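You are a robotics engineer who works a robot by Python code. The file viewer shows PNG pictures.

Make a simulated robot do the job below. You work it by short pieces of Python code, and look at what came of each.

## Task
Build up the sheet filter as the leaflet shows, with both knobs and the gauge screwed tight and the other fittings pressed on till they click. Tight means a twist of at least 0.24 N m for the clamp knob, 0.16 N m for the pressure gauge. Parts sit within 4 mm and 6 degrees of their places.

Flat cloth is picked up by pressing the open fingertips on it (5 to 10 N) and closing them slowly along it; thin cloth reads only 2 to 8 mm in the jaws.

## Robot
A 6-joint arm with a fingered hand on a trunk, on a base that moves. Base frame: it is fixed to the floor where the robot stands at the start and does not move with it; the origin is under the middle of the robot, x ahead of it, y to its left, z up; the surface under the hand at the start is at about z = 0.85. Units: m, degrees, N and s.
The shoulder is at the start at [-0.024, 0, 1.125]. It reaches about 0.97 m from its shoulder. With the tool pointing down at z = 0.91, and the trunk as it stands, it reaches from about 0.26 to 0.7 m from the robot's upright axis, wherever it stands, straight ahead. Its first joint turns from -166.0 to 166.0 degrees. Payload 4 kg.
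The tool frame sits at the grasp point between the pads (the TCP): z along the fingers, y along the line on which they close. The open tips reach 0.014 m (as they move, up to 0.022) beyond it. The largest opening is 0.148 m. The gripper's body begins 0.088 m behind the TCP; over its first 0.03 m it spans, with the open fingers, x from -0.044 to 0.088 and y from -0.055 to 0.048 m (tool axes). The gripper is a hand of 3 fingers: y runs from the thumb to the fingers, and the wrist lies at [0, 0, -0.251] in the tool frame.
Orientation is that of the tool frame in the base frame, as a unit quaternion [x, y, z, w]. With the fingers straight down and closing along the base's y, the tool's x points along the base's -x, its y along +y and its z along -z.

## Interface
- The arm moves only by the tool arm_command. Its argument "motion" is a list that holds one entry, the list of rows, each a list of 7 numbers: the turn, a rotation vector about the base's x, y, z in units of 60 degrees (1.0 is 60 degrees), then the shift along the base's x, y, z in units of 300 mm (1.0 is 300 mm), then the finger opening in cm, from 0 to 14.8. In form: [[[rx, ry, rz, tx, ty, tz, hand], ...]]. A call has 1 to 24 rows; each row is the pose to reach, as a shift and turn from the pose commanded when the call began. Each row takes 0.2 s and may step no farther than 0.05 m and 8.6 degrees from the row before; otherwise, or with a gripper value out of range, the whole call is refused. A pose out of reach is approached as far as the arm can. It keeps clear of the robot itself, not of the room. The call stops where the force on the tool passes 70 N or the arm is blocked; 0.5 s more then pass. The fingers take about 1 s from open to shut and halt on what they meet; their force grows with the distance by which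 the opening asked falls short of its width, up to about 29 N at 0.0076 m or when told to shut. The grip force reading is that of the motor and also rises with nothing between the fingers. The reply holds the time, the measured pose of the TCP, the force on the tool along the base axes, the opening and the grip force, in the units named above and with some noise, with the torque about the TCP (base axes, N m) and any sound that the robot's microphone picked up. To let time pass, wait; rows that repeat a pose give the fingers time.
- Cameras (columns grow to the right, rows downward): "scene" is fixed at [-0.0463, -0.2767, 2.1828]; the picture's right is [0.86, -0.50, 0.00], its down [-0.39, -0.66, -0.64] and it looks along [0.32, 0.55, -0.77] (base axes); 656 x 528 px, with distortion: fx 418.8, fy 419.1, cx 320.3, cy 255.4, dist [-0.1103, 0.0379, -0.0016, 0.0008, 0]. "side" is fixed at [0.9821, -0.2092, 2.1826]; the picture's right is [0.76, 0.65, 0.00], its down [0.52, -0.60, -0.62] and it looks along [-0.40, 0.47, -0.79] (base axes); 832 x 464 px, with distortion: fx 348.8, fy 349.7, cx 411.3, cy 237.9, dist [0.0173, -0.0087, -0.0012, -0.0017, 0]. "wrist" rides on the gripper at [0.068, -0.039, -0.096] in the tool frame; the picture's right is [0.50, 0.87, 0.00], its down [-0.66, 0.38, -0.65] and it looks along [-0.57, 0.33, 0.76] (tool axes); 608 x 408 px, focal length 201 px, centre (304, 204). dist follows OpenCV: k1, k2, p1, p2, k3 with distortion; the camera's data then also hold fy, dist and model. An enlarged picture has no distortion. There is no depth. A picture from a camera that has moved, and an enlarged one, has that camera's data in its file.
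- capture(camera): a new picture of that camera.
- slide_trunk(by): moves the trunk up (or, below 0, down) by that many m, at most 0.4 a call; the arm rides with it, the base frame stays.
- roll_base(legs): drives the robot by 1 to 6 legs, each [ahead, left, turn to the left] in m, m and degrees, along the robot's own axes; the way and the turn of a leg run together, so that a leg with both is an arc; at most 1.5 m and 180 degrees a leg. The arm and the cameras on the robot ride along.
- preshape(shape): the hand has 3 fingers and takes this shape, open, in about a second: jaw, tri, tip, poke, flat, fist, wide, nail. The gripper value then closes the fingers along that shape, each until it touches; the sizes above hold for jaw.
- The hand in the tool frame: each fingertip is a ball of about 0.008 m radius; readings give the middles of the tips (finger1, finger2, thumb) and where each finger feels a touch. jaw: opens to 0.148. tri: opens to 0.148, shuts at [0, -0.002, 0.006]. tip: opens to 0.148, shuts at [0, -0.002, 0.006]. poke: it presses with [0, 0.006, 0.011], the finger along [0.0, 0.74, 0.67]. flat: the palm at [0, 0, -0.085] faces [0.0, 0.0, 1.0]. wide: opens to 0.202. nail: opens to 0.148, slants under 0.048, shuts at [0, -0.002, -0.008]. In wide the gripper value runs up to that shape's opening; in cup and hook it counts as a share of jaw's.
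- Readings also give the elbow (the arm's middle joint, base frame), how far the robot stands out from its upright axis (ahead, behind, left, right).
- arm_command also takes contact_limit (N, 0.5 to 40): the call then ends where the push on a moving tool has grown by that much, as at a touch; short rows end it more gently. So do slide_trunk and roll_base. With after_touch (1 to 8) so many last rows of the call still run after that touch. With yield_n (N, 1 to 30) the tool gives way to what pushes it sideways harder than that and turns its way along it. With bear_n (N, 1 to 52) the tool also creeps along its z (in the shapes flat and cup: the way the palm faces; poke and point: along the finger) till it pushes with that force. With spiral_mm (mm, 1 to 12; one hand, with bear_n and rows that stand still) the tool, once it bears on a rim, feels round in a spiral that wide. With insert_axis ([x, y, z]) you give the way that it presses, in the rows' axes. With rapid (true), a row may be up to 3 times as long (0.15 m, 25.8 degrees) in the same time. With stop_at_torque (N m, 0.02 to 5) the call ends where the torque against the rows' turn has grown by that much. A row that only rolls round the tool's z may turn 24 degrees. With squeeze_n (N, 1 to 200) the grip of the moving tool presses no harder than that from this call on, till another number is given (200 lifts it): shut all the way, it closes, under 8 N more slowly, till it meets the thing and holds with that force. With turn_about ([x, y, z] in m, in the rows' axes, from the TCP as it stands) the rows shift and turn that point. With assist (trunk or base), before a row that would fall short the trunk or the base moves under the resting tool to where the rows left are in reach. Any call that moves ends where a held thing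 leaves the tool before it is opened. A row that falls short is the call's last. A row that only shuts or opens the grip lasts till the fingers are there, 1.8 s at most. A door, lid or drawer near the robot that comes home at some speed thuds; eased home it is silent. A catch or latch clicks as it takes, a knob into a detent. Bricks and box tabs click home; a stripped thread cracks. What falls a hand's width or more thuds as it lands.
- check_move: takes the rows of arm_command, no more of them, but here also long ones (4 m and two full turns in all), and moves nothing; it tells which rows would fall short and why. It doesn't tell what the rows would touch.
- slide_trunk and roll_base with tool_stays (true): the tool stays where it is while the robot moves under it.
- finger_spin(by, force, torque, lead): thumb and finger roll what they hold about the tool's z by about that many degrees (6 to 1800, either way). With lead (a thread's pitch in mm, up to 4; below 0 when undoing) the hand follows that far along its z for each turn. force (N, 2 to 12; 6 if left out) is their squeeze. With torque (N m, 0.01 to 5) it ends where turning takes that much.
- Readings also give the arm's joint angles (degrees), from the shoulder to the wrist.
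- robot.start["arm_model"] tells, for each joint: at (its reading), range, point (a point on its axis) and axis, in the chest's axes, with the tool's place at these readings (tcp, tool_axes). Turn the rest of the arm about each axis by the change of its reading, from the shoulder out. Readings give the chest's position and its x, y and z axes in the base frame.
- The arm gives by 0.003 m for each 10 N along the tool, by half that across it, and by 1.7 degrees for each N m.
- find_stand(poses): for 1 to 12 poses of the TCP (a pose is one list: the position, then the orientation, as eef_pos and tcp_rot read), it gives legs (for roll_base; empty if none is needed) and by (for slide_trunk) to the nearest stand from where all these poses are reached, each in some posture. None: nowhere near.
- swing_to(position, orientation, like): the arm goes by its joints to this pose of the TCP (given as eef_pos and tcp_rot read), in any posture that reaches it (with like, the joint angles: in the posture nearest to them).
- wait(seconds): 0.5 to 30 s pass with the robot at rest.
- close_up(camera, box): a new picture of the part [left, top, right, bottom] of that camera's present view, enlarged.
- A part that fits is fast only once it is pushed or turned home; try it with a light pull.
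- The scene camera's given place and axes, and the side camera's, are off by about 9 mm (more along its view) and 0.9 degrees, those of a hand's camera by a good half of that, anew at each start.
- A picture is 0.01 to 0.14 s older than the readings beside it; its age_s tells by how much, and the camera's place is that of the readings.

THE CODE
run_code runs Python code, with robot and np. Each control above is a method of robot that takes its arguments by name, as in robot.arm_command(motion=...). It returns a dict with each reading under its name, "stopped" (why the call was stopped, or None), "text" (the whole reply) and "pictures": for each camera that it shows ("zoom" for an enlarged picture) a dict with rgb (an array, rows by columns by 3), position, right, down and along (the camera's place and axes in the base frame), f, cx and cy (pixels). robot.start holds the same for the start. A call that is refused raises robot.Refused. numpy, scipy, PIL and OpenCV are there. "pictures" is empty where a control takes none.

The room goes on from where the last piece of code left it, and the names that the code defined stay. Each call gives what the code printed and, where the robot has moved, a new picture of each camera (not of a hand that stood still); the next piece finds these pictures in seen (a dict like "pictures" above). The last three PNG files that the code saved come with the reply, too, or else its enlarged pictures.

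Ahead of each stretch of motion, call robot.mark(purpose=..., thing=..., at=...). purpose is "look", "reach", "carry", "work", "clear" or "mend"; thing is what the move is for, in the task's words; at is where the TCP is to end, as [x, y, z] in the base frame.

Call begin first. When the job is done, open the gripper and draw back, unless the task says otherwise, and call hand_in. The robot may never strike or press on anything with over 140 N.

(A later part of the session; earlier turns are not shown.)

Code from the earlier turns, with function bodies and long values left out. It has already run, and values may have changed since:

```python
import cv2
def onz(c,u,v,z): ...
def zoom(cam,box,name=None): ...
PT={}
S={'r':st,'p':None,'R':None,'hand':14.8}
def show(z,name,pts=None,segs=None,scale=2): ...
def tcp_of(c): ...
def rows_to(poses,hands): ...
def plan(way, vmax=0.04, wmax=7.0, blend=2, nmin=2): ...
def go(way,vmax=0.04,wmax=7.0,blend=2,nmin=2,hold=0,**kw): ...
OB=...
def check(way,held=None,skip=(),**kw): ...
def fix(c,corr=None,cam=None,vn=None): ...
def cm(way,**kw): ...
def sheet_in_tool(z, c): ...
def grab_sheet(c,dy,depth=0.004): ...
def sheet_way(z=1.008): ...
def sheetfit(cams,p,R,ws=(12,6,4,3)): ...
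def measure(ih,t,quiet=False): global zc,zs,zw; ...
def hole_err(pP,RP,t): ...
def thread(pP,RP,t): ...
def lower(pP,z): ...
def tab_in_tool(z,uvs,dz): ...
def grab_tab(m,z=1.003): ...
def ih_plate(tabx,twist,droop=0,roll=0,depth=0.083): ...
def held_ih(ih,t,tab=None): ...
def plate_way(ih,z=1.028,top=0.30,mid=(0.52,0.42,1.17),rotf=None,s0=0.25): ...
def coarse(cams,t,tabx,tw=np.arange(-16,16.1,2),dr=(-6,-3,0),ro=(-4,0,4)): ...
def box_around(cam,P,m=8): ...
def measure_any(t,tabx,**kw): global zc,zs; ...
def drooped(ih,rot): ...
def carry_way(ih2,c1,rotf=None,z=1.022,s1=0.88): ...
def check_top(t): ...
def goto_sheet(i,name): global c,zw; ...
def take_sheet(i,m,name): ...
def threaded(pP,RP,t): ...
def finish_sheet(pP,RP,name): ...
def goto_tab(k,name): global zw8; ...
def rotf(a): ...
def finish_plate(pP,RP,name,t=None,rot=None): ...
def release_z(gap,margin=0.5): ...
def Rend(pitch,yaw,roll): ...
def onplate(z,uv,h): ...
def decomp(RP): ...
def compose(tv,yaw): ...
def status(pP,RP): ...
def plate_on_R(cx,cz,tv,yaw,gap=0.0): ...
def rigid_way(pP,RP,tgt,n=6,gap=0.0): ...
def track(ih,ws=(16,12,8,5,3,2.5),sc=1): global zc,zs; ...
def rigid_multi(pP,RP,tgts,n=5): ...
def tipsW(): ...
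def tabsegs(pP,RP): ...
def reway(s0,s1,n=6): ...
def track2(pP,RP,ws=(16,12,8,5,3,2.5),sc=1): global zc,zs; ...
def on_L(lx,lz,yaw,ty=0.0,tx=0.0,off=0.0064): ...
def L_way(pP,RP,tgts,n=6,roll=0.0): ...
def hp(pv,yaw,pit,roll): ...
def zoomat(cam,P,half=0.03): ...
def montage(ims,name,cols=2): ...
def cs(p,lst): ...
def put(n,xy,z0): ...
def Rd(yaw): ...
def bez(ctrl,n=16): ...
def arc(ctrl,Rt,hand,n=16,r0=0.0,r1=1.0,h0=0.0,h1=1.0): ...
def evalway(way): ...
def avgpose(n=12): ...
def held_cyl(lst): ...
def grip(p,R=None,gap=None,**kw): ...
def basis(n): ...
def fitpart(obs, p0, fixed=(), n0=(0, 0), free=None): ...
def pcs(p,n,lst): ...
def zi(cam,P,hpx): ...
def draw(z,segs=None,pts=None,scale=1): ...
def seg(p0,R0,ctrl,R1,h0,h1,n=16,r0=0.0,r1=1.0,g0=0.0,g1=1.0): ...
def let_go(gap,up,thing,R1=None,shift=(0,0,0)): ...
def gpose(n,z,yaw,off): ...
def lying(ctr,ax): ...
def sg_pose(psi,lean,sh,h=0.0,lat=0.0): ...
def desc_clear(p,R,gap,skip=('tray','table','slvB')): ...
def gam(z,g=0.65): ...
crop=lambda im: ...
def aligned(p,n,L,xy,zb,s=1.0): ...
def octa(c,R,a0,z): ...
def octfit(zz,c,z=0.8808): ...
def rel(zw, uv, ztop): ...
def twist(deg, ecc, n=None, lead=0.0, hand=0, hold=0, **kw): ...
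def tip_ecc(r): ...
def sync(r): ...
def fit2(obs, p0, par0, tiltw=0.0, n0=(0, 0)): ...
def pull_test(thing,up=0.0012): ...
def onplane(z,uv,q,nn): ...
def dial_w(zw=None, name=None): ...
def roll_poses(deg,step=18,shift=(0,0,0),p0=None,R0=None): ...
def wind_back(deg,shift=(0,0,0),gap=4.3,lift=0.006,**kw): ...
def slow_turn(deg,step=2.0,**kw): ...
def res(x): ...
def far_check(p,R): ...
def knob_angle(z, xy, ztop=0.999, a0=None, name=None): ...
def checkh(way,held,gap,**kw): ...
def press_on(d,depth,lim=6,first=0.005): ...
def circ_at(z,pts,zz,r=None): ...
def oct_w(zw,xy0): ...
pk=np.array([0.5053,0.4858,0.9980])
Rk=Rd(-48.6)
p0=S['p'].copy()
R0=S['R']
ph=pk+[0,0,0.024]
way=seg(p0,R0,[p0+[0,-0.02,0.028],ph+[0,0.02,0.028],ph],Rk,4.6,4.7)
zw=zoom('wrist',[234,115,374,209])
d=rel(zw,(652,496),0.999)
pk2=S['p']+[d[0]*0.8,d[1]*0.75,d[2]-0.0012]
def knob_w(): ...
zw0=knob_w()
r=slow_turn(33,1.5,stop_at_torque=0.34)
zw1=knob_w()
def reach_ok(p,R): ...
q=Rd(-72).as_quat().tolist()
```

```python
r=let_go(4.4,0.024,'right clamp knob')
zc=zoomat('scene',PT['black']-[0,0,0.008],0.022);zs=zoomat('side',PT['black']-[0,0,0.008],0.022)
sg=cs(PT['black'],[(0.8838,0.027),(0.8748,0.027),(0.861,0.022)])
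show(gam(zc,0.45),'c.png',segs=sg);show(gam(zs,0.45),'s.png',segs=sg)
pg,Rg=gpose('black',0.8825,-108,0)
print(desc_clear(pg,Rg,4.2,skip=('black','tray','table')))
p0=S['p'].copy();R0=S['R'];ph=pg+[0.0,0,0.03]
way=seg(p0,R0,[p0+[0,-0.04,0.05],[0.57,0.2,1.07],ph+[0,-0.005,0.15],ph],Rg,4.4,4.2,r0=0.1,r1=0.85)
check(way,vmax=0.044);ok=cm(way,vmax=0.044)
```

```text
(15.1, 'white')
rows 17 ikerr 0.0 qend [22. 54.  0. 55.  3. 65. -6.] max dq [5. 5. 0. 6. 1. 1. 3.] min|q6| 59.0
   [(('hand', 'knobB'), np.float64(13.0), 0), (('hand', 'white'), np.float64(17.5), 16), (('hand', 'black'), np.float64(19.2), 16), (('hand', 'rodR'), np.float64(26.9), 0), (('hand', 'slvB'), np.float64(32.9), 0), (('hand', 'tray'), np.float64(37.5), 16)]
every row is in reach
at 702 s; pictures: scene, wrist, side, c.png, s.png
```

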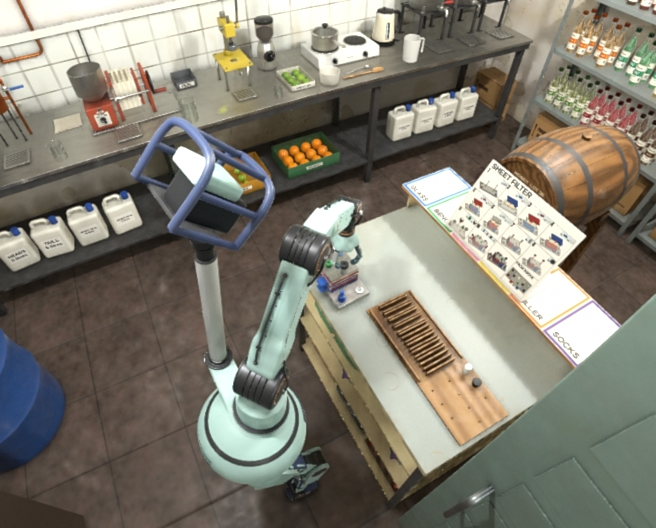

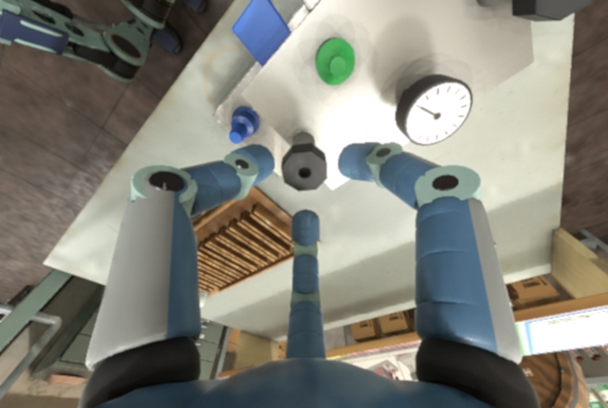

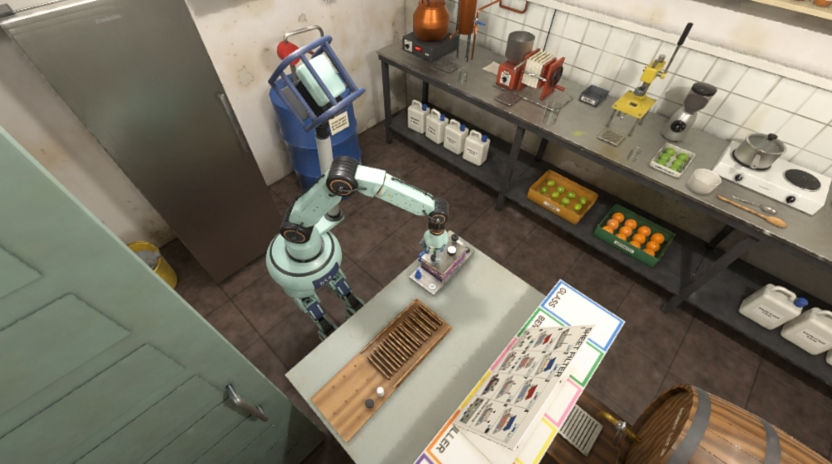

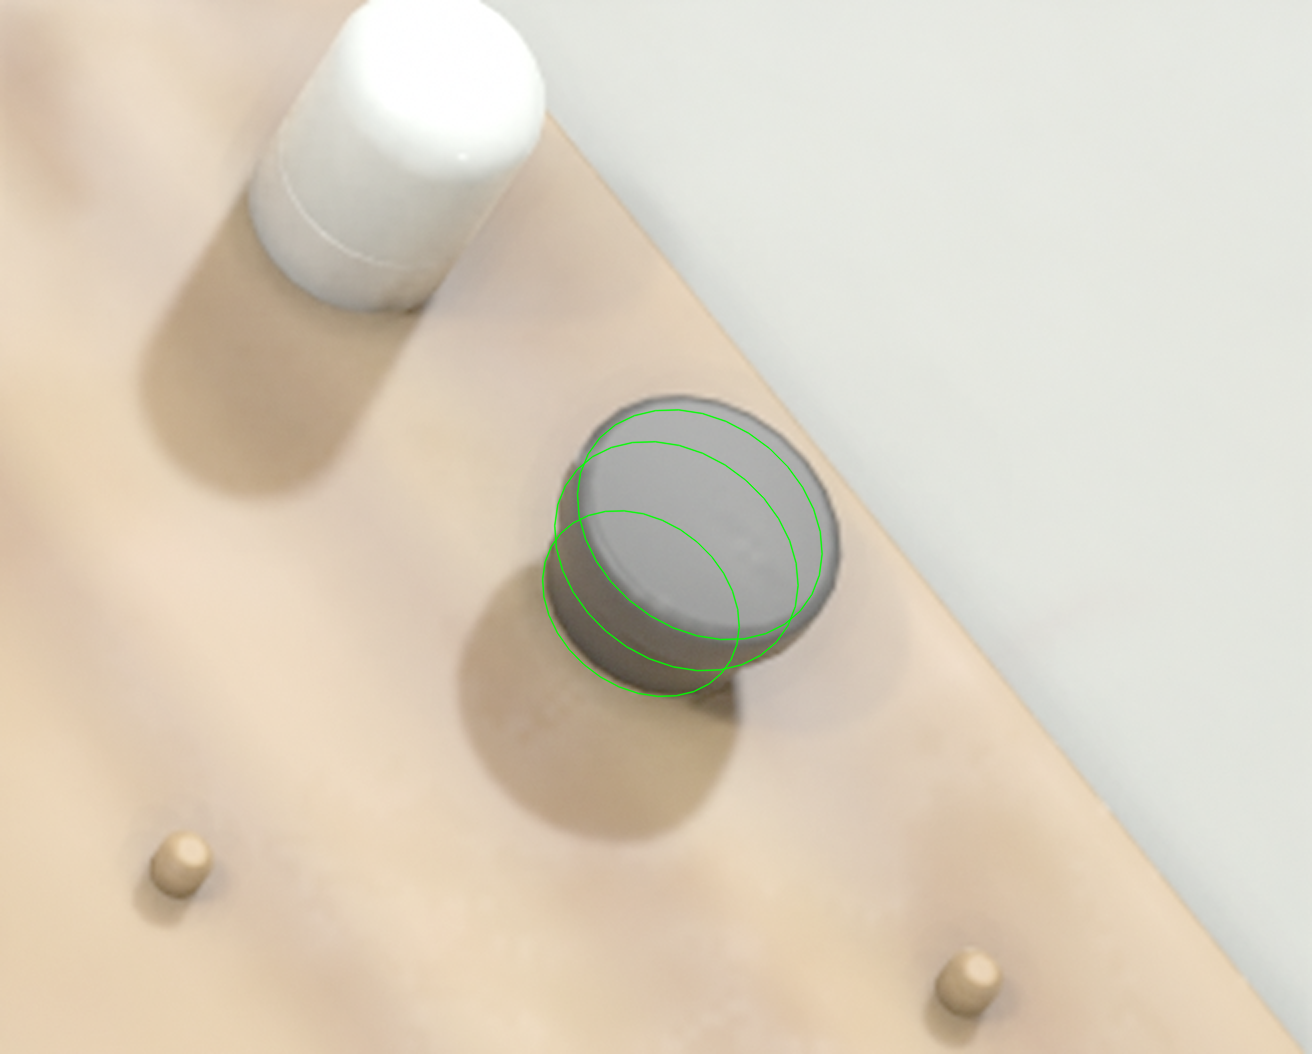

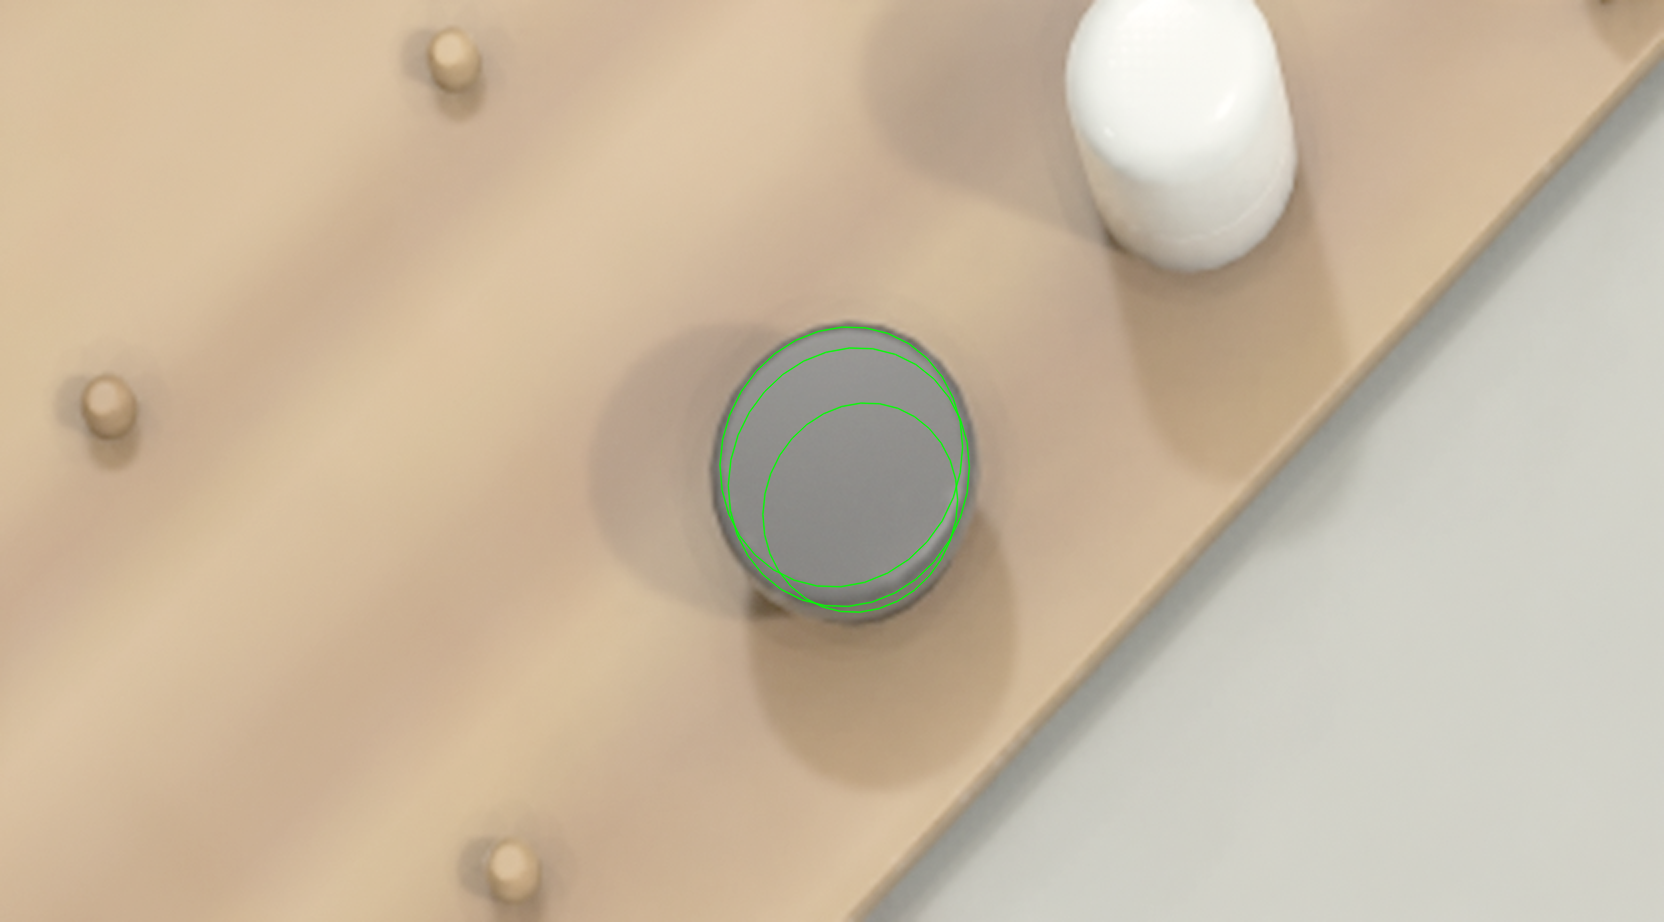

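```python
obs=[(zc,'circ',0,'r',[(680,394),(841,548),(780,435),(600,430),(820,615)]),(zs,'circ',0,'r',[(850,321),(711,470),(760,362),(930,362)]),
     (zc,'circ','dh','r',[(556,510),(740,672),(775,657),(565,480)]),(zs,'circ','dh','r',[(850,623),(977,470),(930,590),(790,603)]),
     (zc,'circ','db','rb',[(546,580),(665,695),(590,665),(725,680)])]
Pb,n,prb=fit2(obs,PT['black'],dict(r=0.0145,dh=0.011,db=0.024,rb=0.0115),tiltw=0.05)
pg=np.array([Pb[0],Pb[1],0.8825]);ph=pg+[0.0,0,0.03]
way=seg(p0,R0,[p0+[0,-0.04,0.05],[0.57,0.2,1.07],ph+[0,-0.005,0.15],ph],Rg,4.4,4.4,r0=0.1,r1=0.85)
robot.mark(purpose='reach',thing='black plug',at=[float(a) for a in pg])
r=go(way,vmax=0.044)
zw=zoom('wrist',[234,105,374,199]);show(gam(zw,0.45),'w.png')
```

```text
p [ 0.6753 -0.0762  0.8852] tilt deg [ 0.  -0.2] {'r': np.float64(14.4), 'dh': np.float64(9.9), 'db': np.float64(23.7), 'rb': np.float64(11.4)} res [ 0.3 -0.  -0.1  0.1  0.4  0.2  0.2 -0.1 -0.7  0.  -0.1 -0.1  0.1  0.2 -0.2  0.4 -0.6  0.1 -0.2  0.1  0.   0.  -0.2 -0.  -0.1 -0.  -0. ]
t: 706.0 | eef_pos: [0.675, -0.0761, 0.9123] | tcp_rot: [0.812, 0.584, 0.004, -0.001] | wrist_force: [0.0, -1.0, -0.4] | torque: [0.02, 0.01, -0.01] | finger_gap: 0.0439 | gripper_force: 0.0 | fingertips: [[0.027, 0.015, 0.0044], [-0.0253, 0.0143, 0.0057], [0.0007, -0.0301, 0.0053]] | joint angles: [22.6, 53.9, 0.0, 54.0, 3.5, 65.1, -5.3] | joints allow a turn about the tool's z of: [170.0, -160.0] | robot x, y, heading: [0.071, 0.1769, 0.1]
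  actual [ 0.675  -0.0774  0.913 ] err mm [-0.3 -1.2  0.5] deg [ 0.28 -0.1  -0.64] stopped: None
at 706 s; pictures: scene, wrist, side, w.png
```

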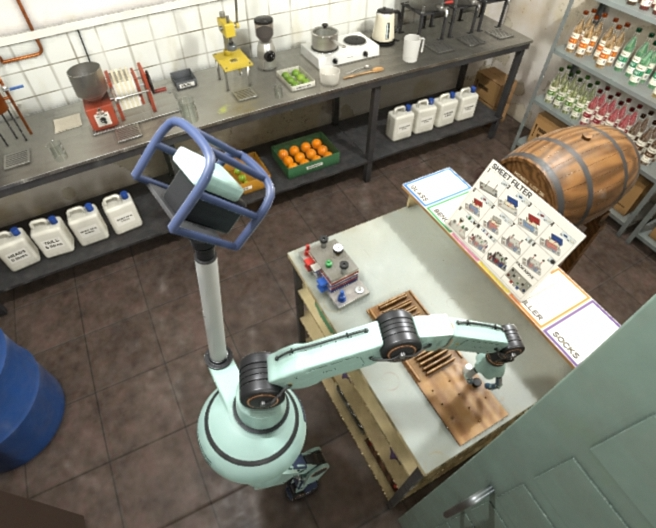

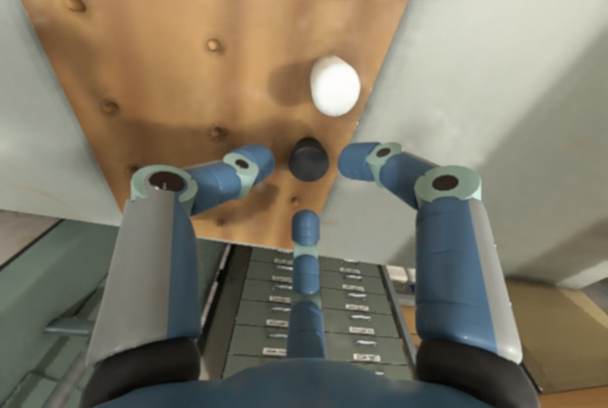

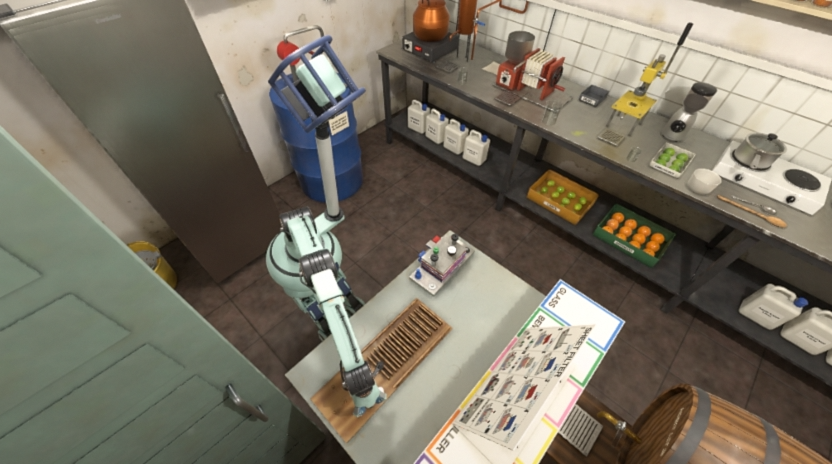

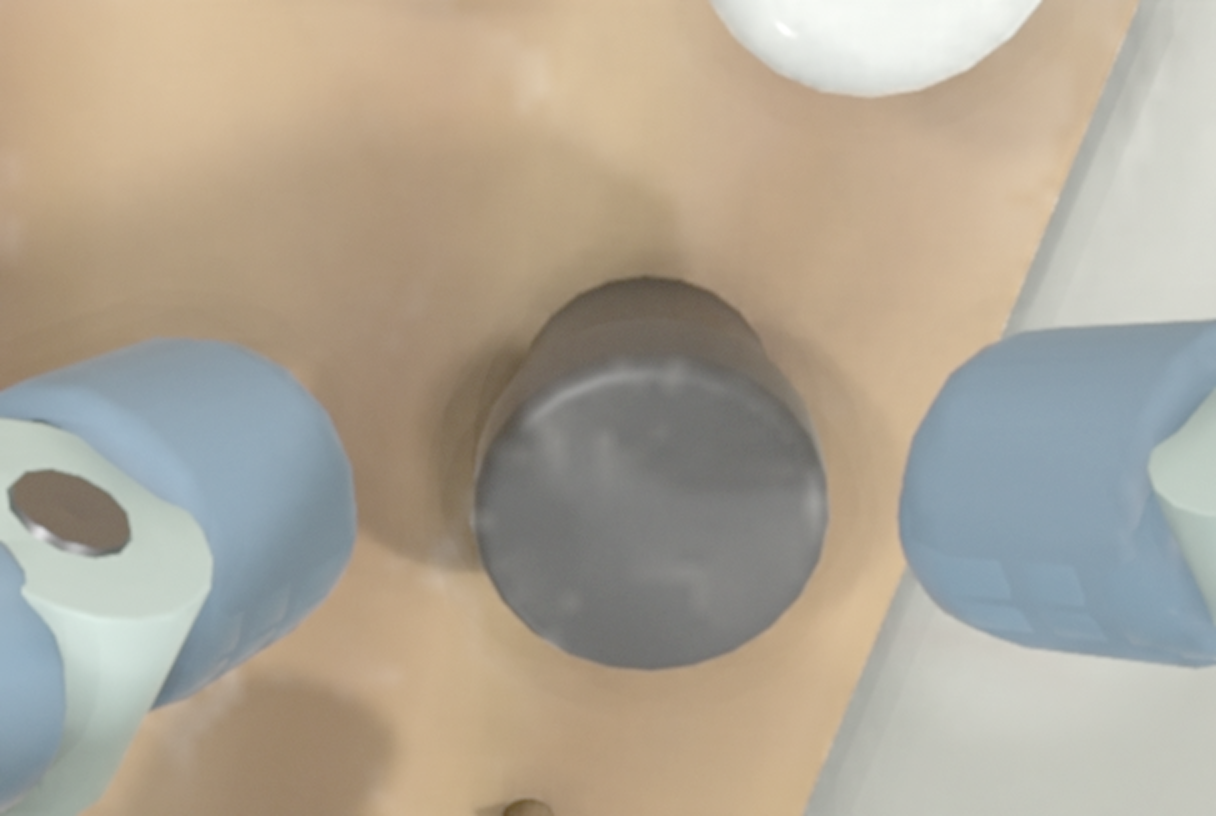

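```python
pt,Rt=tcp_of(zw)
top=[(474,510),(828,510),(651,669),(520,622),(785,620),(580,658),(725,657)]
p,n,_=fit2([(zw,'circ',0,0.0144,top)],pt-[0,0,0.028],{},tiltw=1);print((p-pt)*1e3)
p2,n,pr=fit2([(zw,'circ',0,'r',top),(zw,'circ',0.0237,0.0114,[(648,276),(560,310),(740,315),(530,350),(765,350)]),(zw,'circ','dh','r',[(650,321),(580,335),(720,338)])],pt-[0,0,0.028],dict(r=0.0144,dh=0.01),tiltw=1);print((p2-pt)*1e3)
zc=zoomat('scene',ph+[0,0,-0.005],0.04);show(gam(zc),'c.png',pts={'tcp':pt,'top':Pb,**{'t%d'%i:pt+Rt.apply(t) for i,t in enumerate(r['fingertips'])}})
```

```text
p [ 0.6777 -0.075   0.8849] tilt deg [-0. -0.] {} res [ 0.  -0.2 -0.2  0.1  0.2 -0.1  0.1 -0.  -0. ]
[  2.7032   2.4389 -28.0369]
p [ 0.6779 -0.076   0.8833] tilt deg [-0. -0.] {'r': np.float64(14.5), 'dh': np.float64(6.7)} res [ 0.1 -0.1 -0.3  0.   0.3 -0.1  0.1 -0.1 -0.1 -0.1  0.1  0.2  0.1  0.1 -0.3 -0.  -0.   0.  -0.2]
[  2.9237   1.445  -29.6256]
at 706 s; pictures: c.png
```

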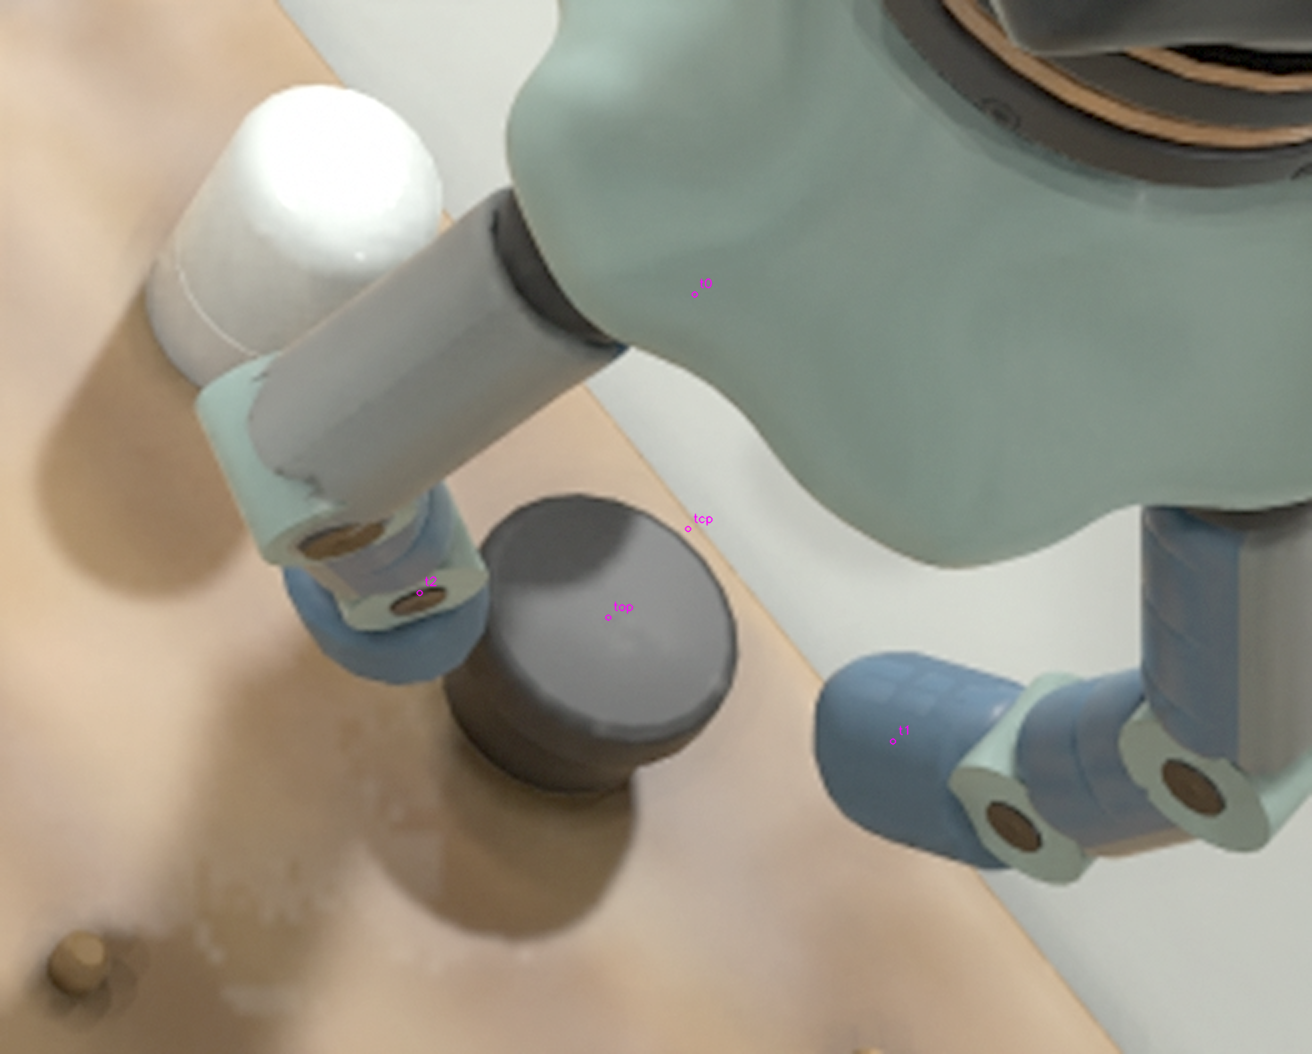

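```python
pg2=S['p']+[0.0018,0.0008,-0.0288]
r=grip(pg2,gap=4.2,squeeze_n=11)
print(tip_ecc(r))
zw=zoom('wrist',[234,125,374,219]);show(gam(zw,0.45),'w.png')
zc=zoomat('scene',Pb,0.03);show(gam(zc),'c.png')
```

```text
t: 708.4 | eef_pos: [0.6778, -0.0775, 0.8844] | tcp_rot: [0.812, 0.584, 0.003, 0.001] | wrist_force: [-0.4, 0.1, 0.6] | mean force: [-0.06, -0.18, 0.16] | torque: [-0.01, 0.0, 0.0] | finger_gap: 0.0239 | gripper_force: 8.3 | fingertips: [[0.0169, 0.0098, 0.0059], [-0.018, 0.0111, 0.0062], [0.0005, -0.0185, 0.0059]] | touch: [[0.0122, 0.0072, 0.0065], [-0.0129, 0.0079, 0.0061], [-0.0014, -0.0131, 0.0068]] | joint angles: [22.4, 56.3, 0.0, 53.9, 3.5, 62.7, -5.2] | joints allow a turn about the tool's z of: [170.0, -160.0] | robot x, y, heading: [0.071, 0.1769, 0.1]
  actual [ 0.6776 -0.0759  0.8858] err mm [ 0.5 -0.6  2.1] deg [ 0.24 -0.2  -0.51] stopped: None
(array([-0.0009,  0.0012]), np.float64(0.019724466666666666))
at 708 s; pictures: scene, wrist, side, w.png, c.png
```

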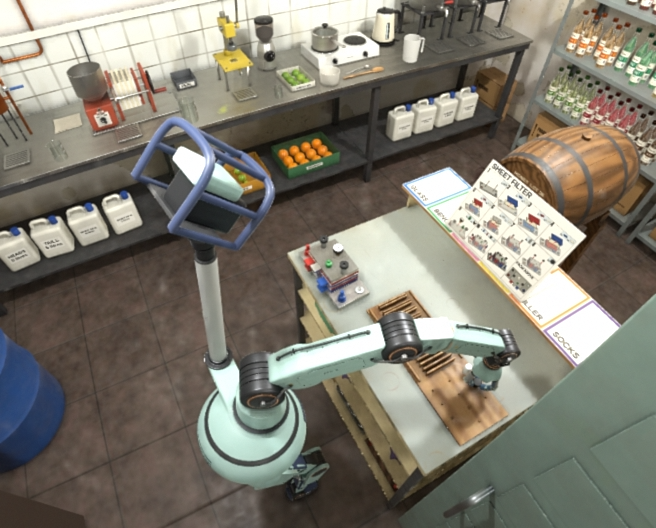

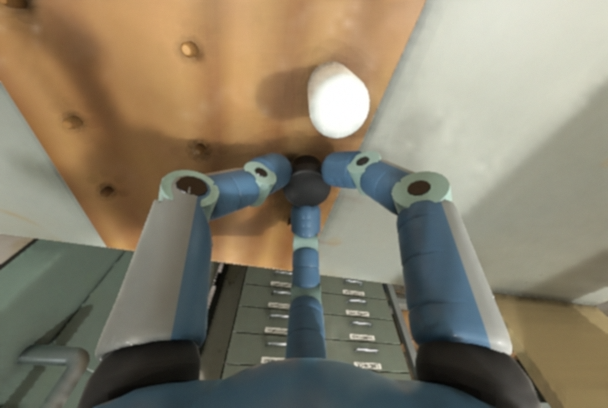

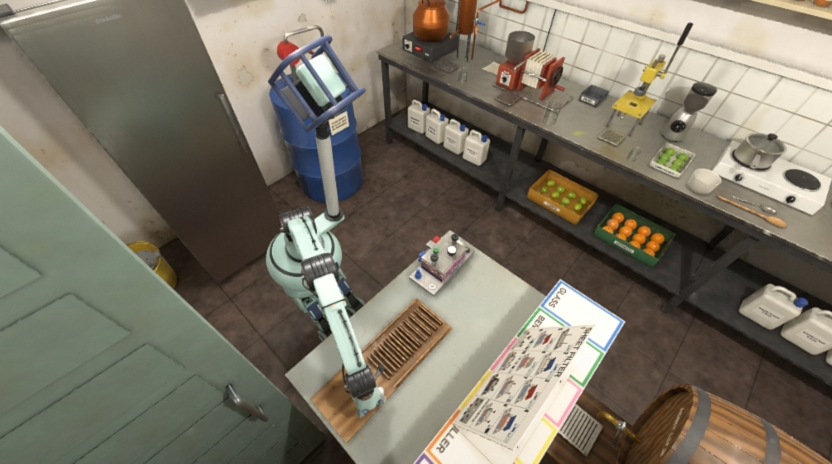

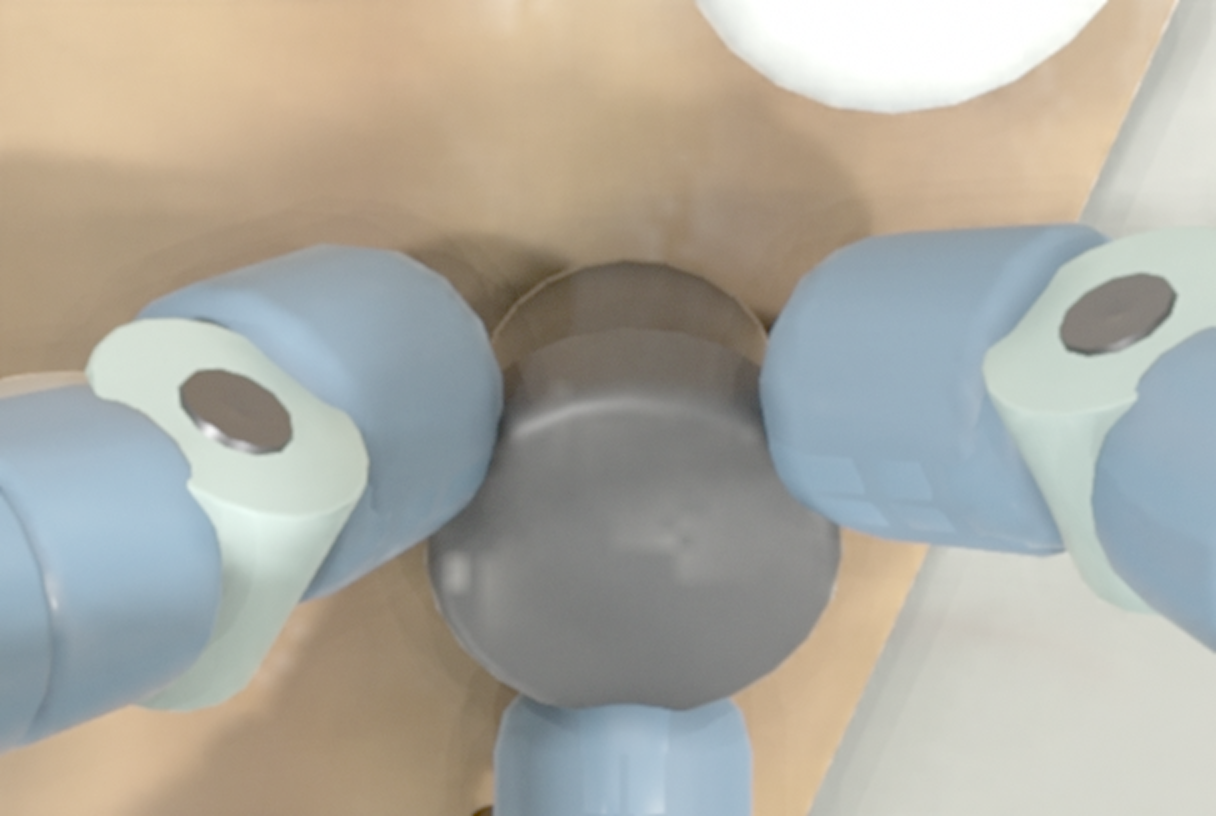

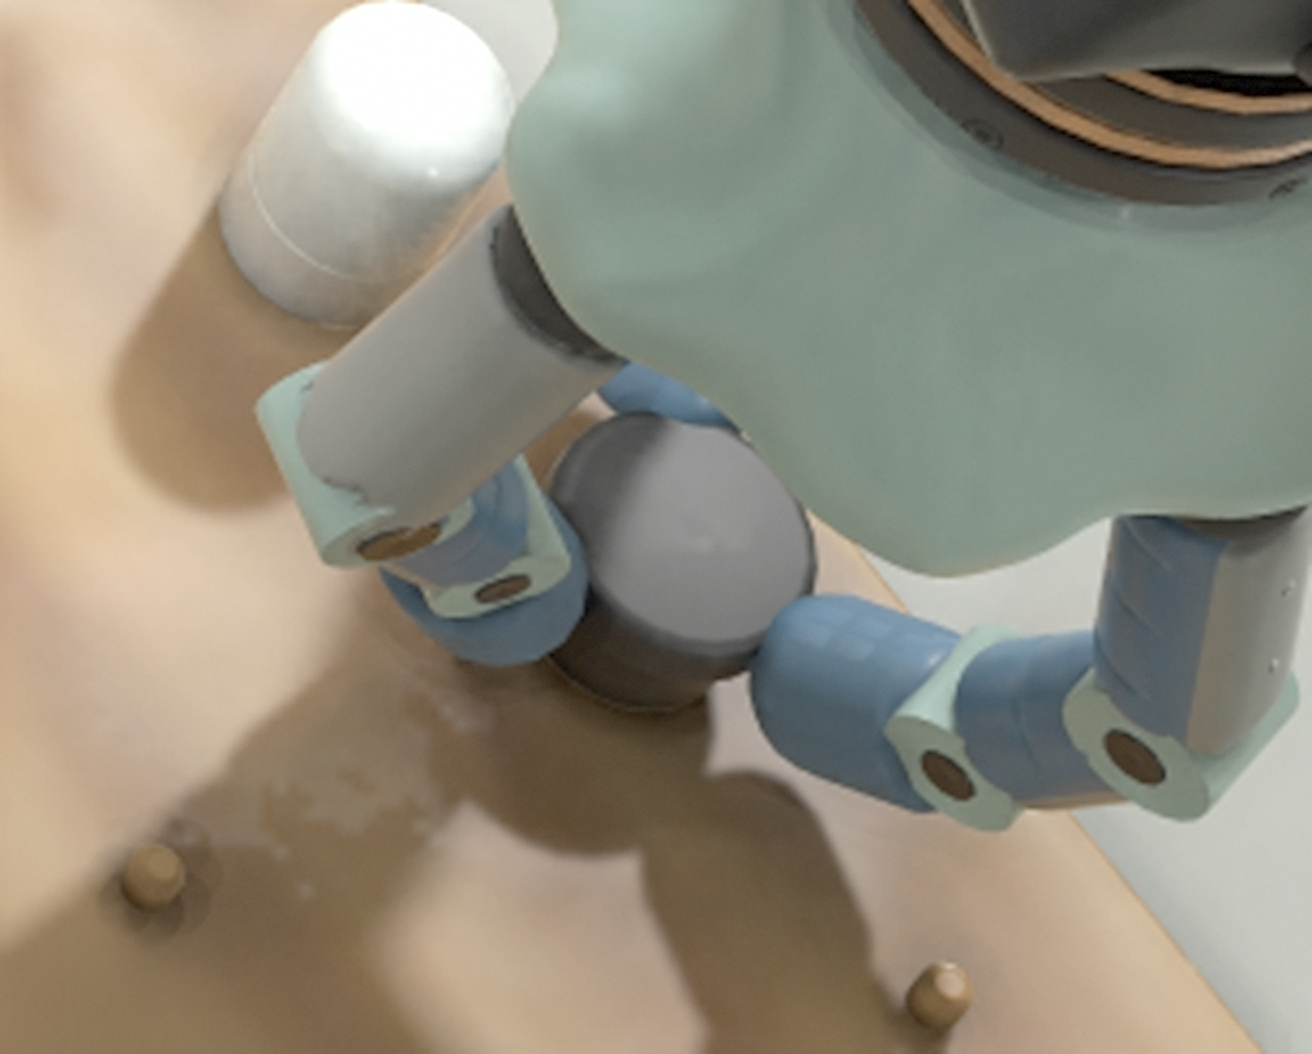

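```python
pt,Rt=tcp_of(zw)
top=[(428,555),(842,555),(555,706),(705,706),(465,650),(805,650)]
p2,n,pr=fit2([(zw,'circ',0,0.0144,top),(zw,'circ',0.0237,0.0114,[(635,261),(520,300),(745,305),(570,270),(700,275)]),(zw,'circ','dh',0.0144,[(635,328),(540,347),(730,350)])],pt-[0,0,0.002],dict(dh=0.008),tiltw=0.01);print(Rt.inv().apply(p2-pt)*1e3)
p2,n,pr=fit2([(zw,'circ',0,0.0144,top)],pt-[0,0,0.002],{},tiltw=1);print(Rt.inv().apply(p2-pt)*1e3)
```

```text
p [ 0.6789 -0.0754  0.8848] tilt deg [ 0.2 -0.1] {'dh': np.float64(7.7)} res [ 0.   0.1 -0.1 -0.2  0.   0.3 -0.3  0.2  0.2 -0.  -0.1  0.   0.1 -0.1  0.  -0.  -0. ]
[0.9516 1.0559 1.0135]
p [ 0.6788 -0.0746  0.8855] tilt deg [ 0. -0.] {} res [-0.  -0.1 -0.  -0.2  0.1  0.2  0.  -0. ]
[1.6082 0.6997 0.3061]
at 708 s; pictures: none, as the robot has not moved
```

```python
del OB['black']
HB=held_cyl([(0.0146,0,0.010),(0.0116,0.010,0.0255)])
p0=S['p'].copy();R0=S['R'];R1=Rd(-71)
ph=np.array([*PT['blk_stud'][:2],0.8895+0.008+0.025])+[0,0.002,0]
p1=p0+[0,0,0.024]
way=[(p1,R0,0)]+seg(p1,R0,[p1+[0,0,0.16],[0.54,0.30,1.08],[0.46,0.64,1.11],[0.47,0.755,1.06],[0.54,0.715,0.97],ph],R1,0,0,n=30,r0=0.15,r1=0.75)
checkh(way,HB,2.4,vmax=0.045,skip=('tray','table'));ok=cm(way,vmax=0.045)
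print(np.array([p for p,R in plan(way,vmax=0.045)[0]]).round(3)[-10:])
```

```text
rows 24 ikerr 0.0 qend [-46.  65.   0.  34.  -6.  76.  29.] max dq [ 5.  9.  0. 12.  1.  4.  4.] min|q6| 62.0
   [(('hand', 'stack'), np.float64(10.0), 23), (('held', 'knobA'), np.float64(10.2), 19), (('hand', 'knobA'), np.float64(15.0), 23), (('hand', 'white'), np.float64(16.2), 0), (('held', 'white'), np.float64(20.0), 1), (('hand', 'slvA'), np.float64(21.1), 23)]
every row is in reach
[[0.526 0.451 1.071]
 [0.518 0.494 1.069]
 [0.511 0.538 1.066]
 [0.505 0.582 1.059]
 [0.502 0.625 1.049]
 [0.504 0.665 1.031]
 [0.514 0.694 1.003]
 [0.529 0.701 0.965]
 [0.541 0.693 0.935]
 [0.544 0.687 0.922]]
at 708 s; pictures: scene, wrist, side
```

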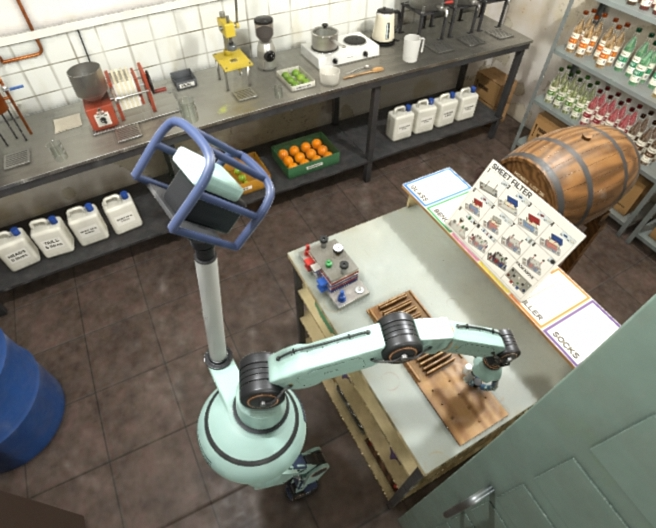

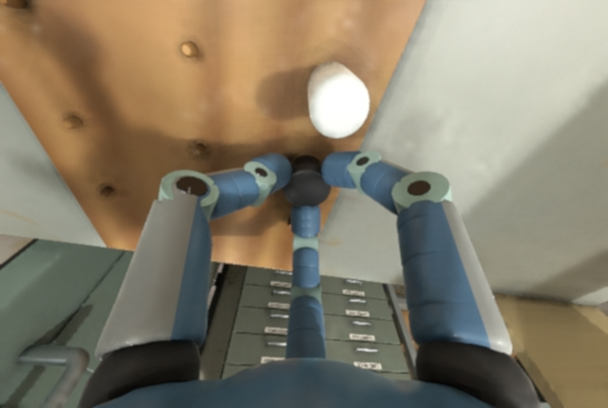

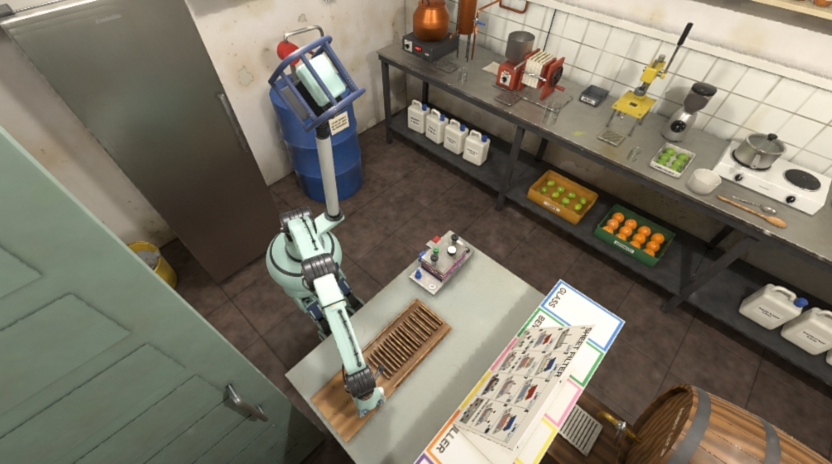

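```python
way=[(p1,R0,0)]+seg(p1,R0,[p1+[0,0,0.15],[0.54,0.30,1.07],[0.45,0.64,1.12],[0.455,0.765,1.095],[0.54,0.715,0.975],ph],R1,0,0,n=30,r0=0.15,r1=0.75)
checkh(way,HB,2.4,vmax=0.0465,skip=('tray','table'));ok=cm(way,vmax=0.0465)
poses,hs=plan(way,vmax=0.0465);st=np.linalg.norm(np.diff(np.array([S['p']]+[p for p,R in poses]),axis=0),axis=1);print(len(poses),st.max())
if ok and len(poses)<=24 and st.max()<0.0495:
    robot.mark(purpose='carry',thing='black plug',at=[float(a) for a in ph-[0,0.002,0.020]])
    r=go(way,vmax=0.0465)
    print(tip_ecc(r))
    zw=zoom('wrist',[234,125,374,219]);show(gam(zw,0.45),'w.png')
    zc=zoomat('scene',ph+[0,0,-0.005],0.028);zs=zoomat('side',ph+[0,0,-0.01],0.028)
    show(gam(zc),'c.png');show(gam(zs,0.5),'s.png')
```

```text
rows 24 ikerr 0.0 qend [-46.  65.   0.  34.  -6.  76.  29.] max dq [ 5.  9.  0. 12.  1.  4.  4.] min|q6| 61.0
   [(('hand', 'stack'), np.float64(10.0), 23), (('hand', 'knobA'), np.float64(15.0), 23), (('hand', 'white'), np.float64(16.2), 1), (('held', 'white'), np.float64(18.8), 1), (('hand', 'slvA'), np.float64(21.1), 23), (('held', 'base'), np.float64(22.2), 23)]
every row is in reach
24 0.04531387694127611
t: 713.7 | eef_pos: [0.5454, 0.6862, 0.9227] | tcp_rot: [0.585, 0.811, 0.0, 0.001] | wrist_force: [0.1, -1.1, 0.1] | torque: [-0.01, 0.0, 0.03] | finger_gap: 0.0231 | gripper_force: 11.0 | fingertips: [[0.0169, 0.0098, 0.0059], [-0.0174, 0.0105, 0.0045], [0.0002, -0.0178, 0.0057]] | touch: [[0.0119, 0.0077, 0.0063], [-0.0129, 0.0095, 0.0059], [-0.0009, -0.0125, 0.0057]] | joint angles: [-46.4, 64.8, 0.0, 33.4, -5.7, 76.7, 29.2] | joints allow a turn about the tool's z of: [140.0, -200.0] | robot x, y, heading: [0.071, 0.1769, 0.1]
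  actual [0.5437 0.6872 0.9245] err mm [-0.3  0.6  2. ] deg [-0.05  0.02 -0.67] stopped: None
(array([-0.0005,  0.0014]), np.float64(0.01921793333333333))
at 714 s; pictures: scene, wrist, side, w.png, c.png, s.png
```

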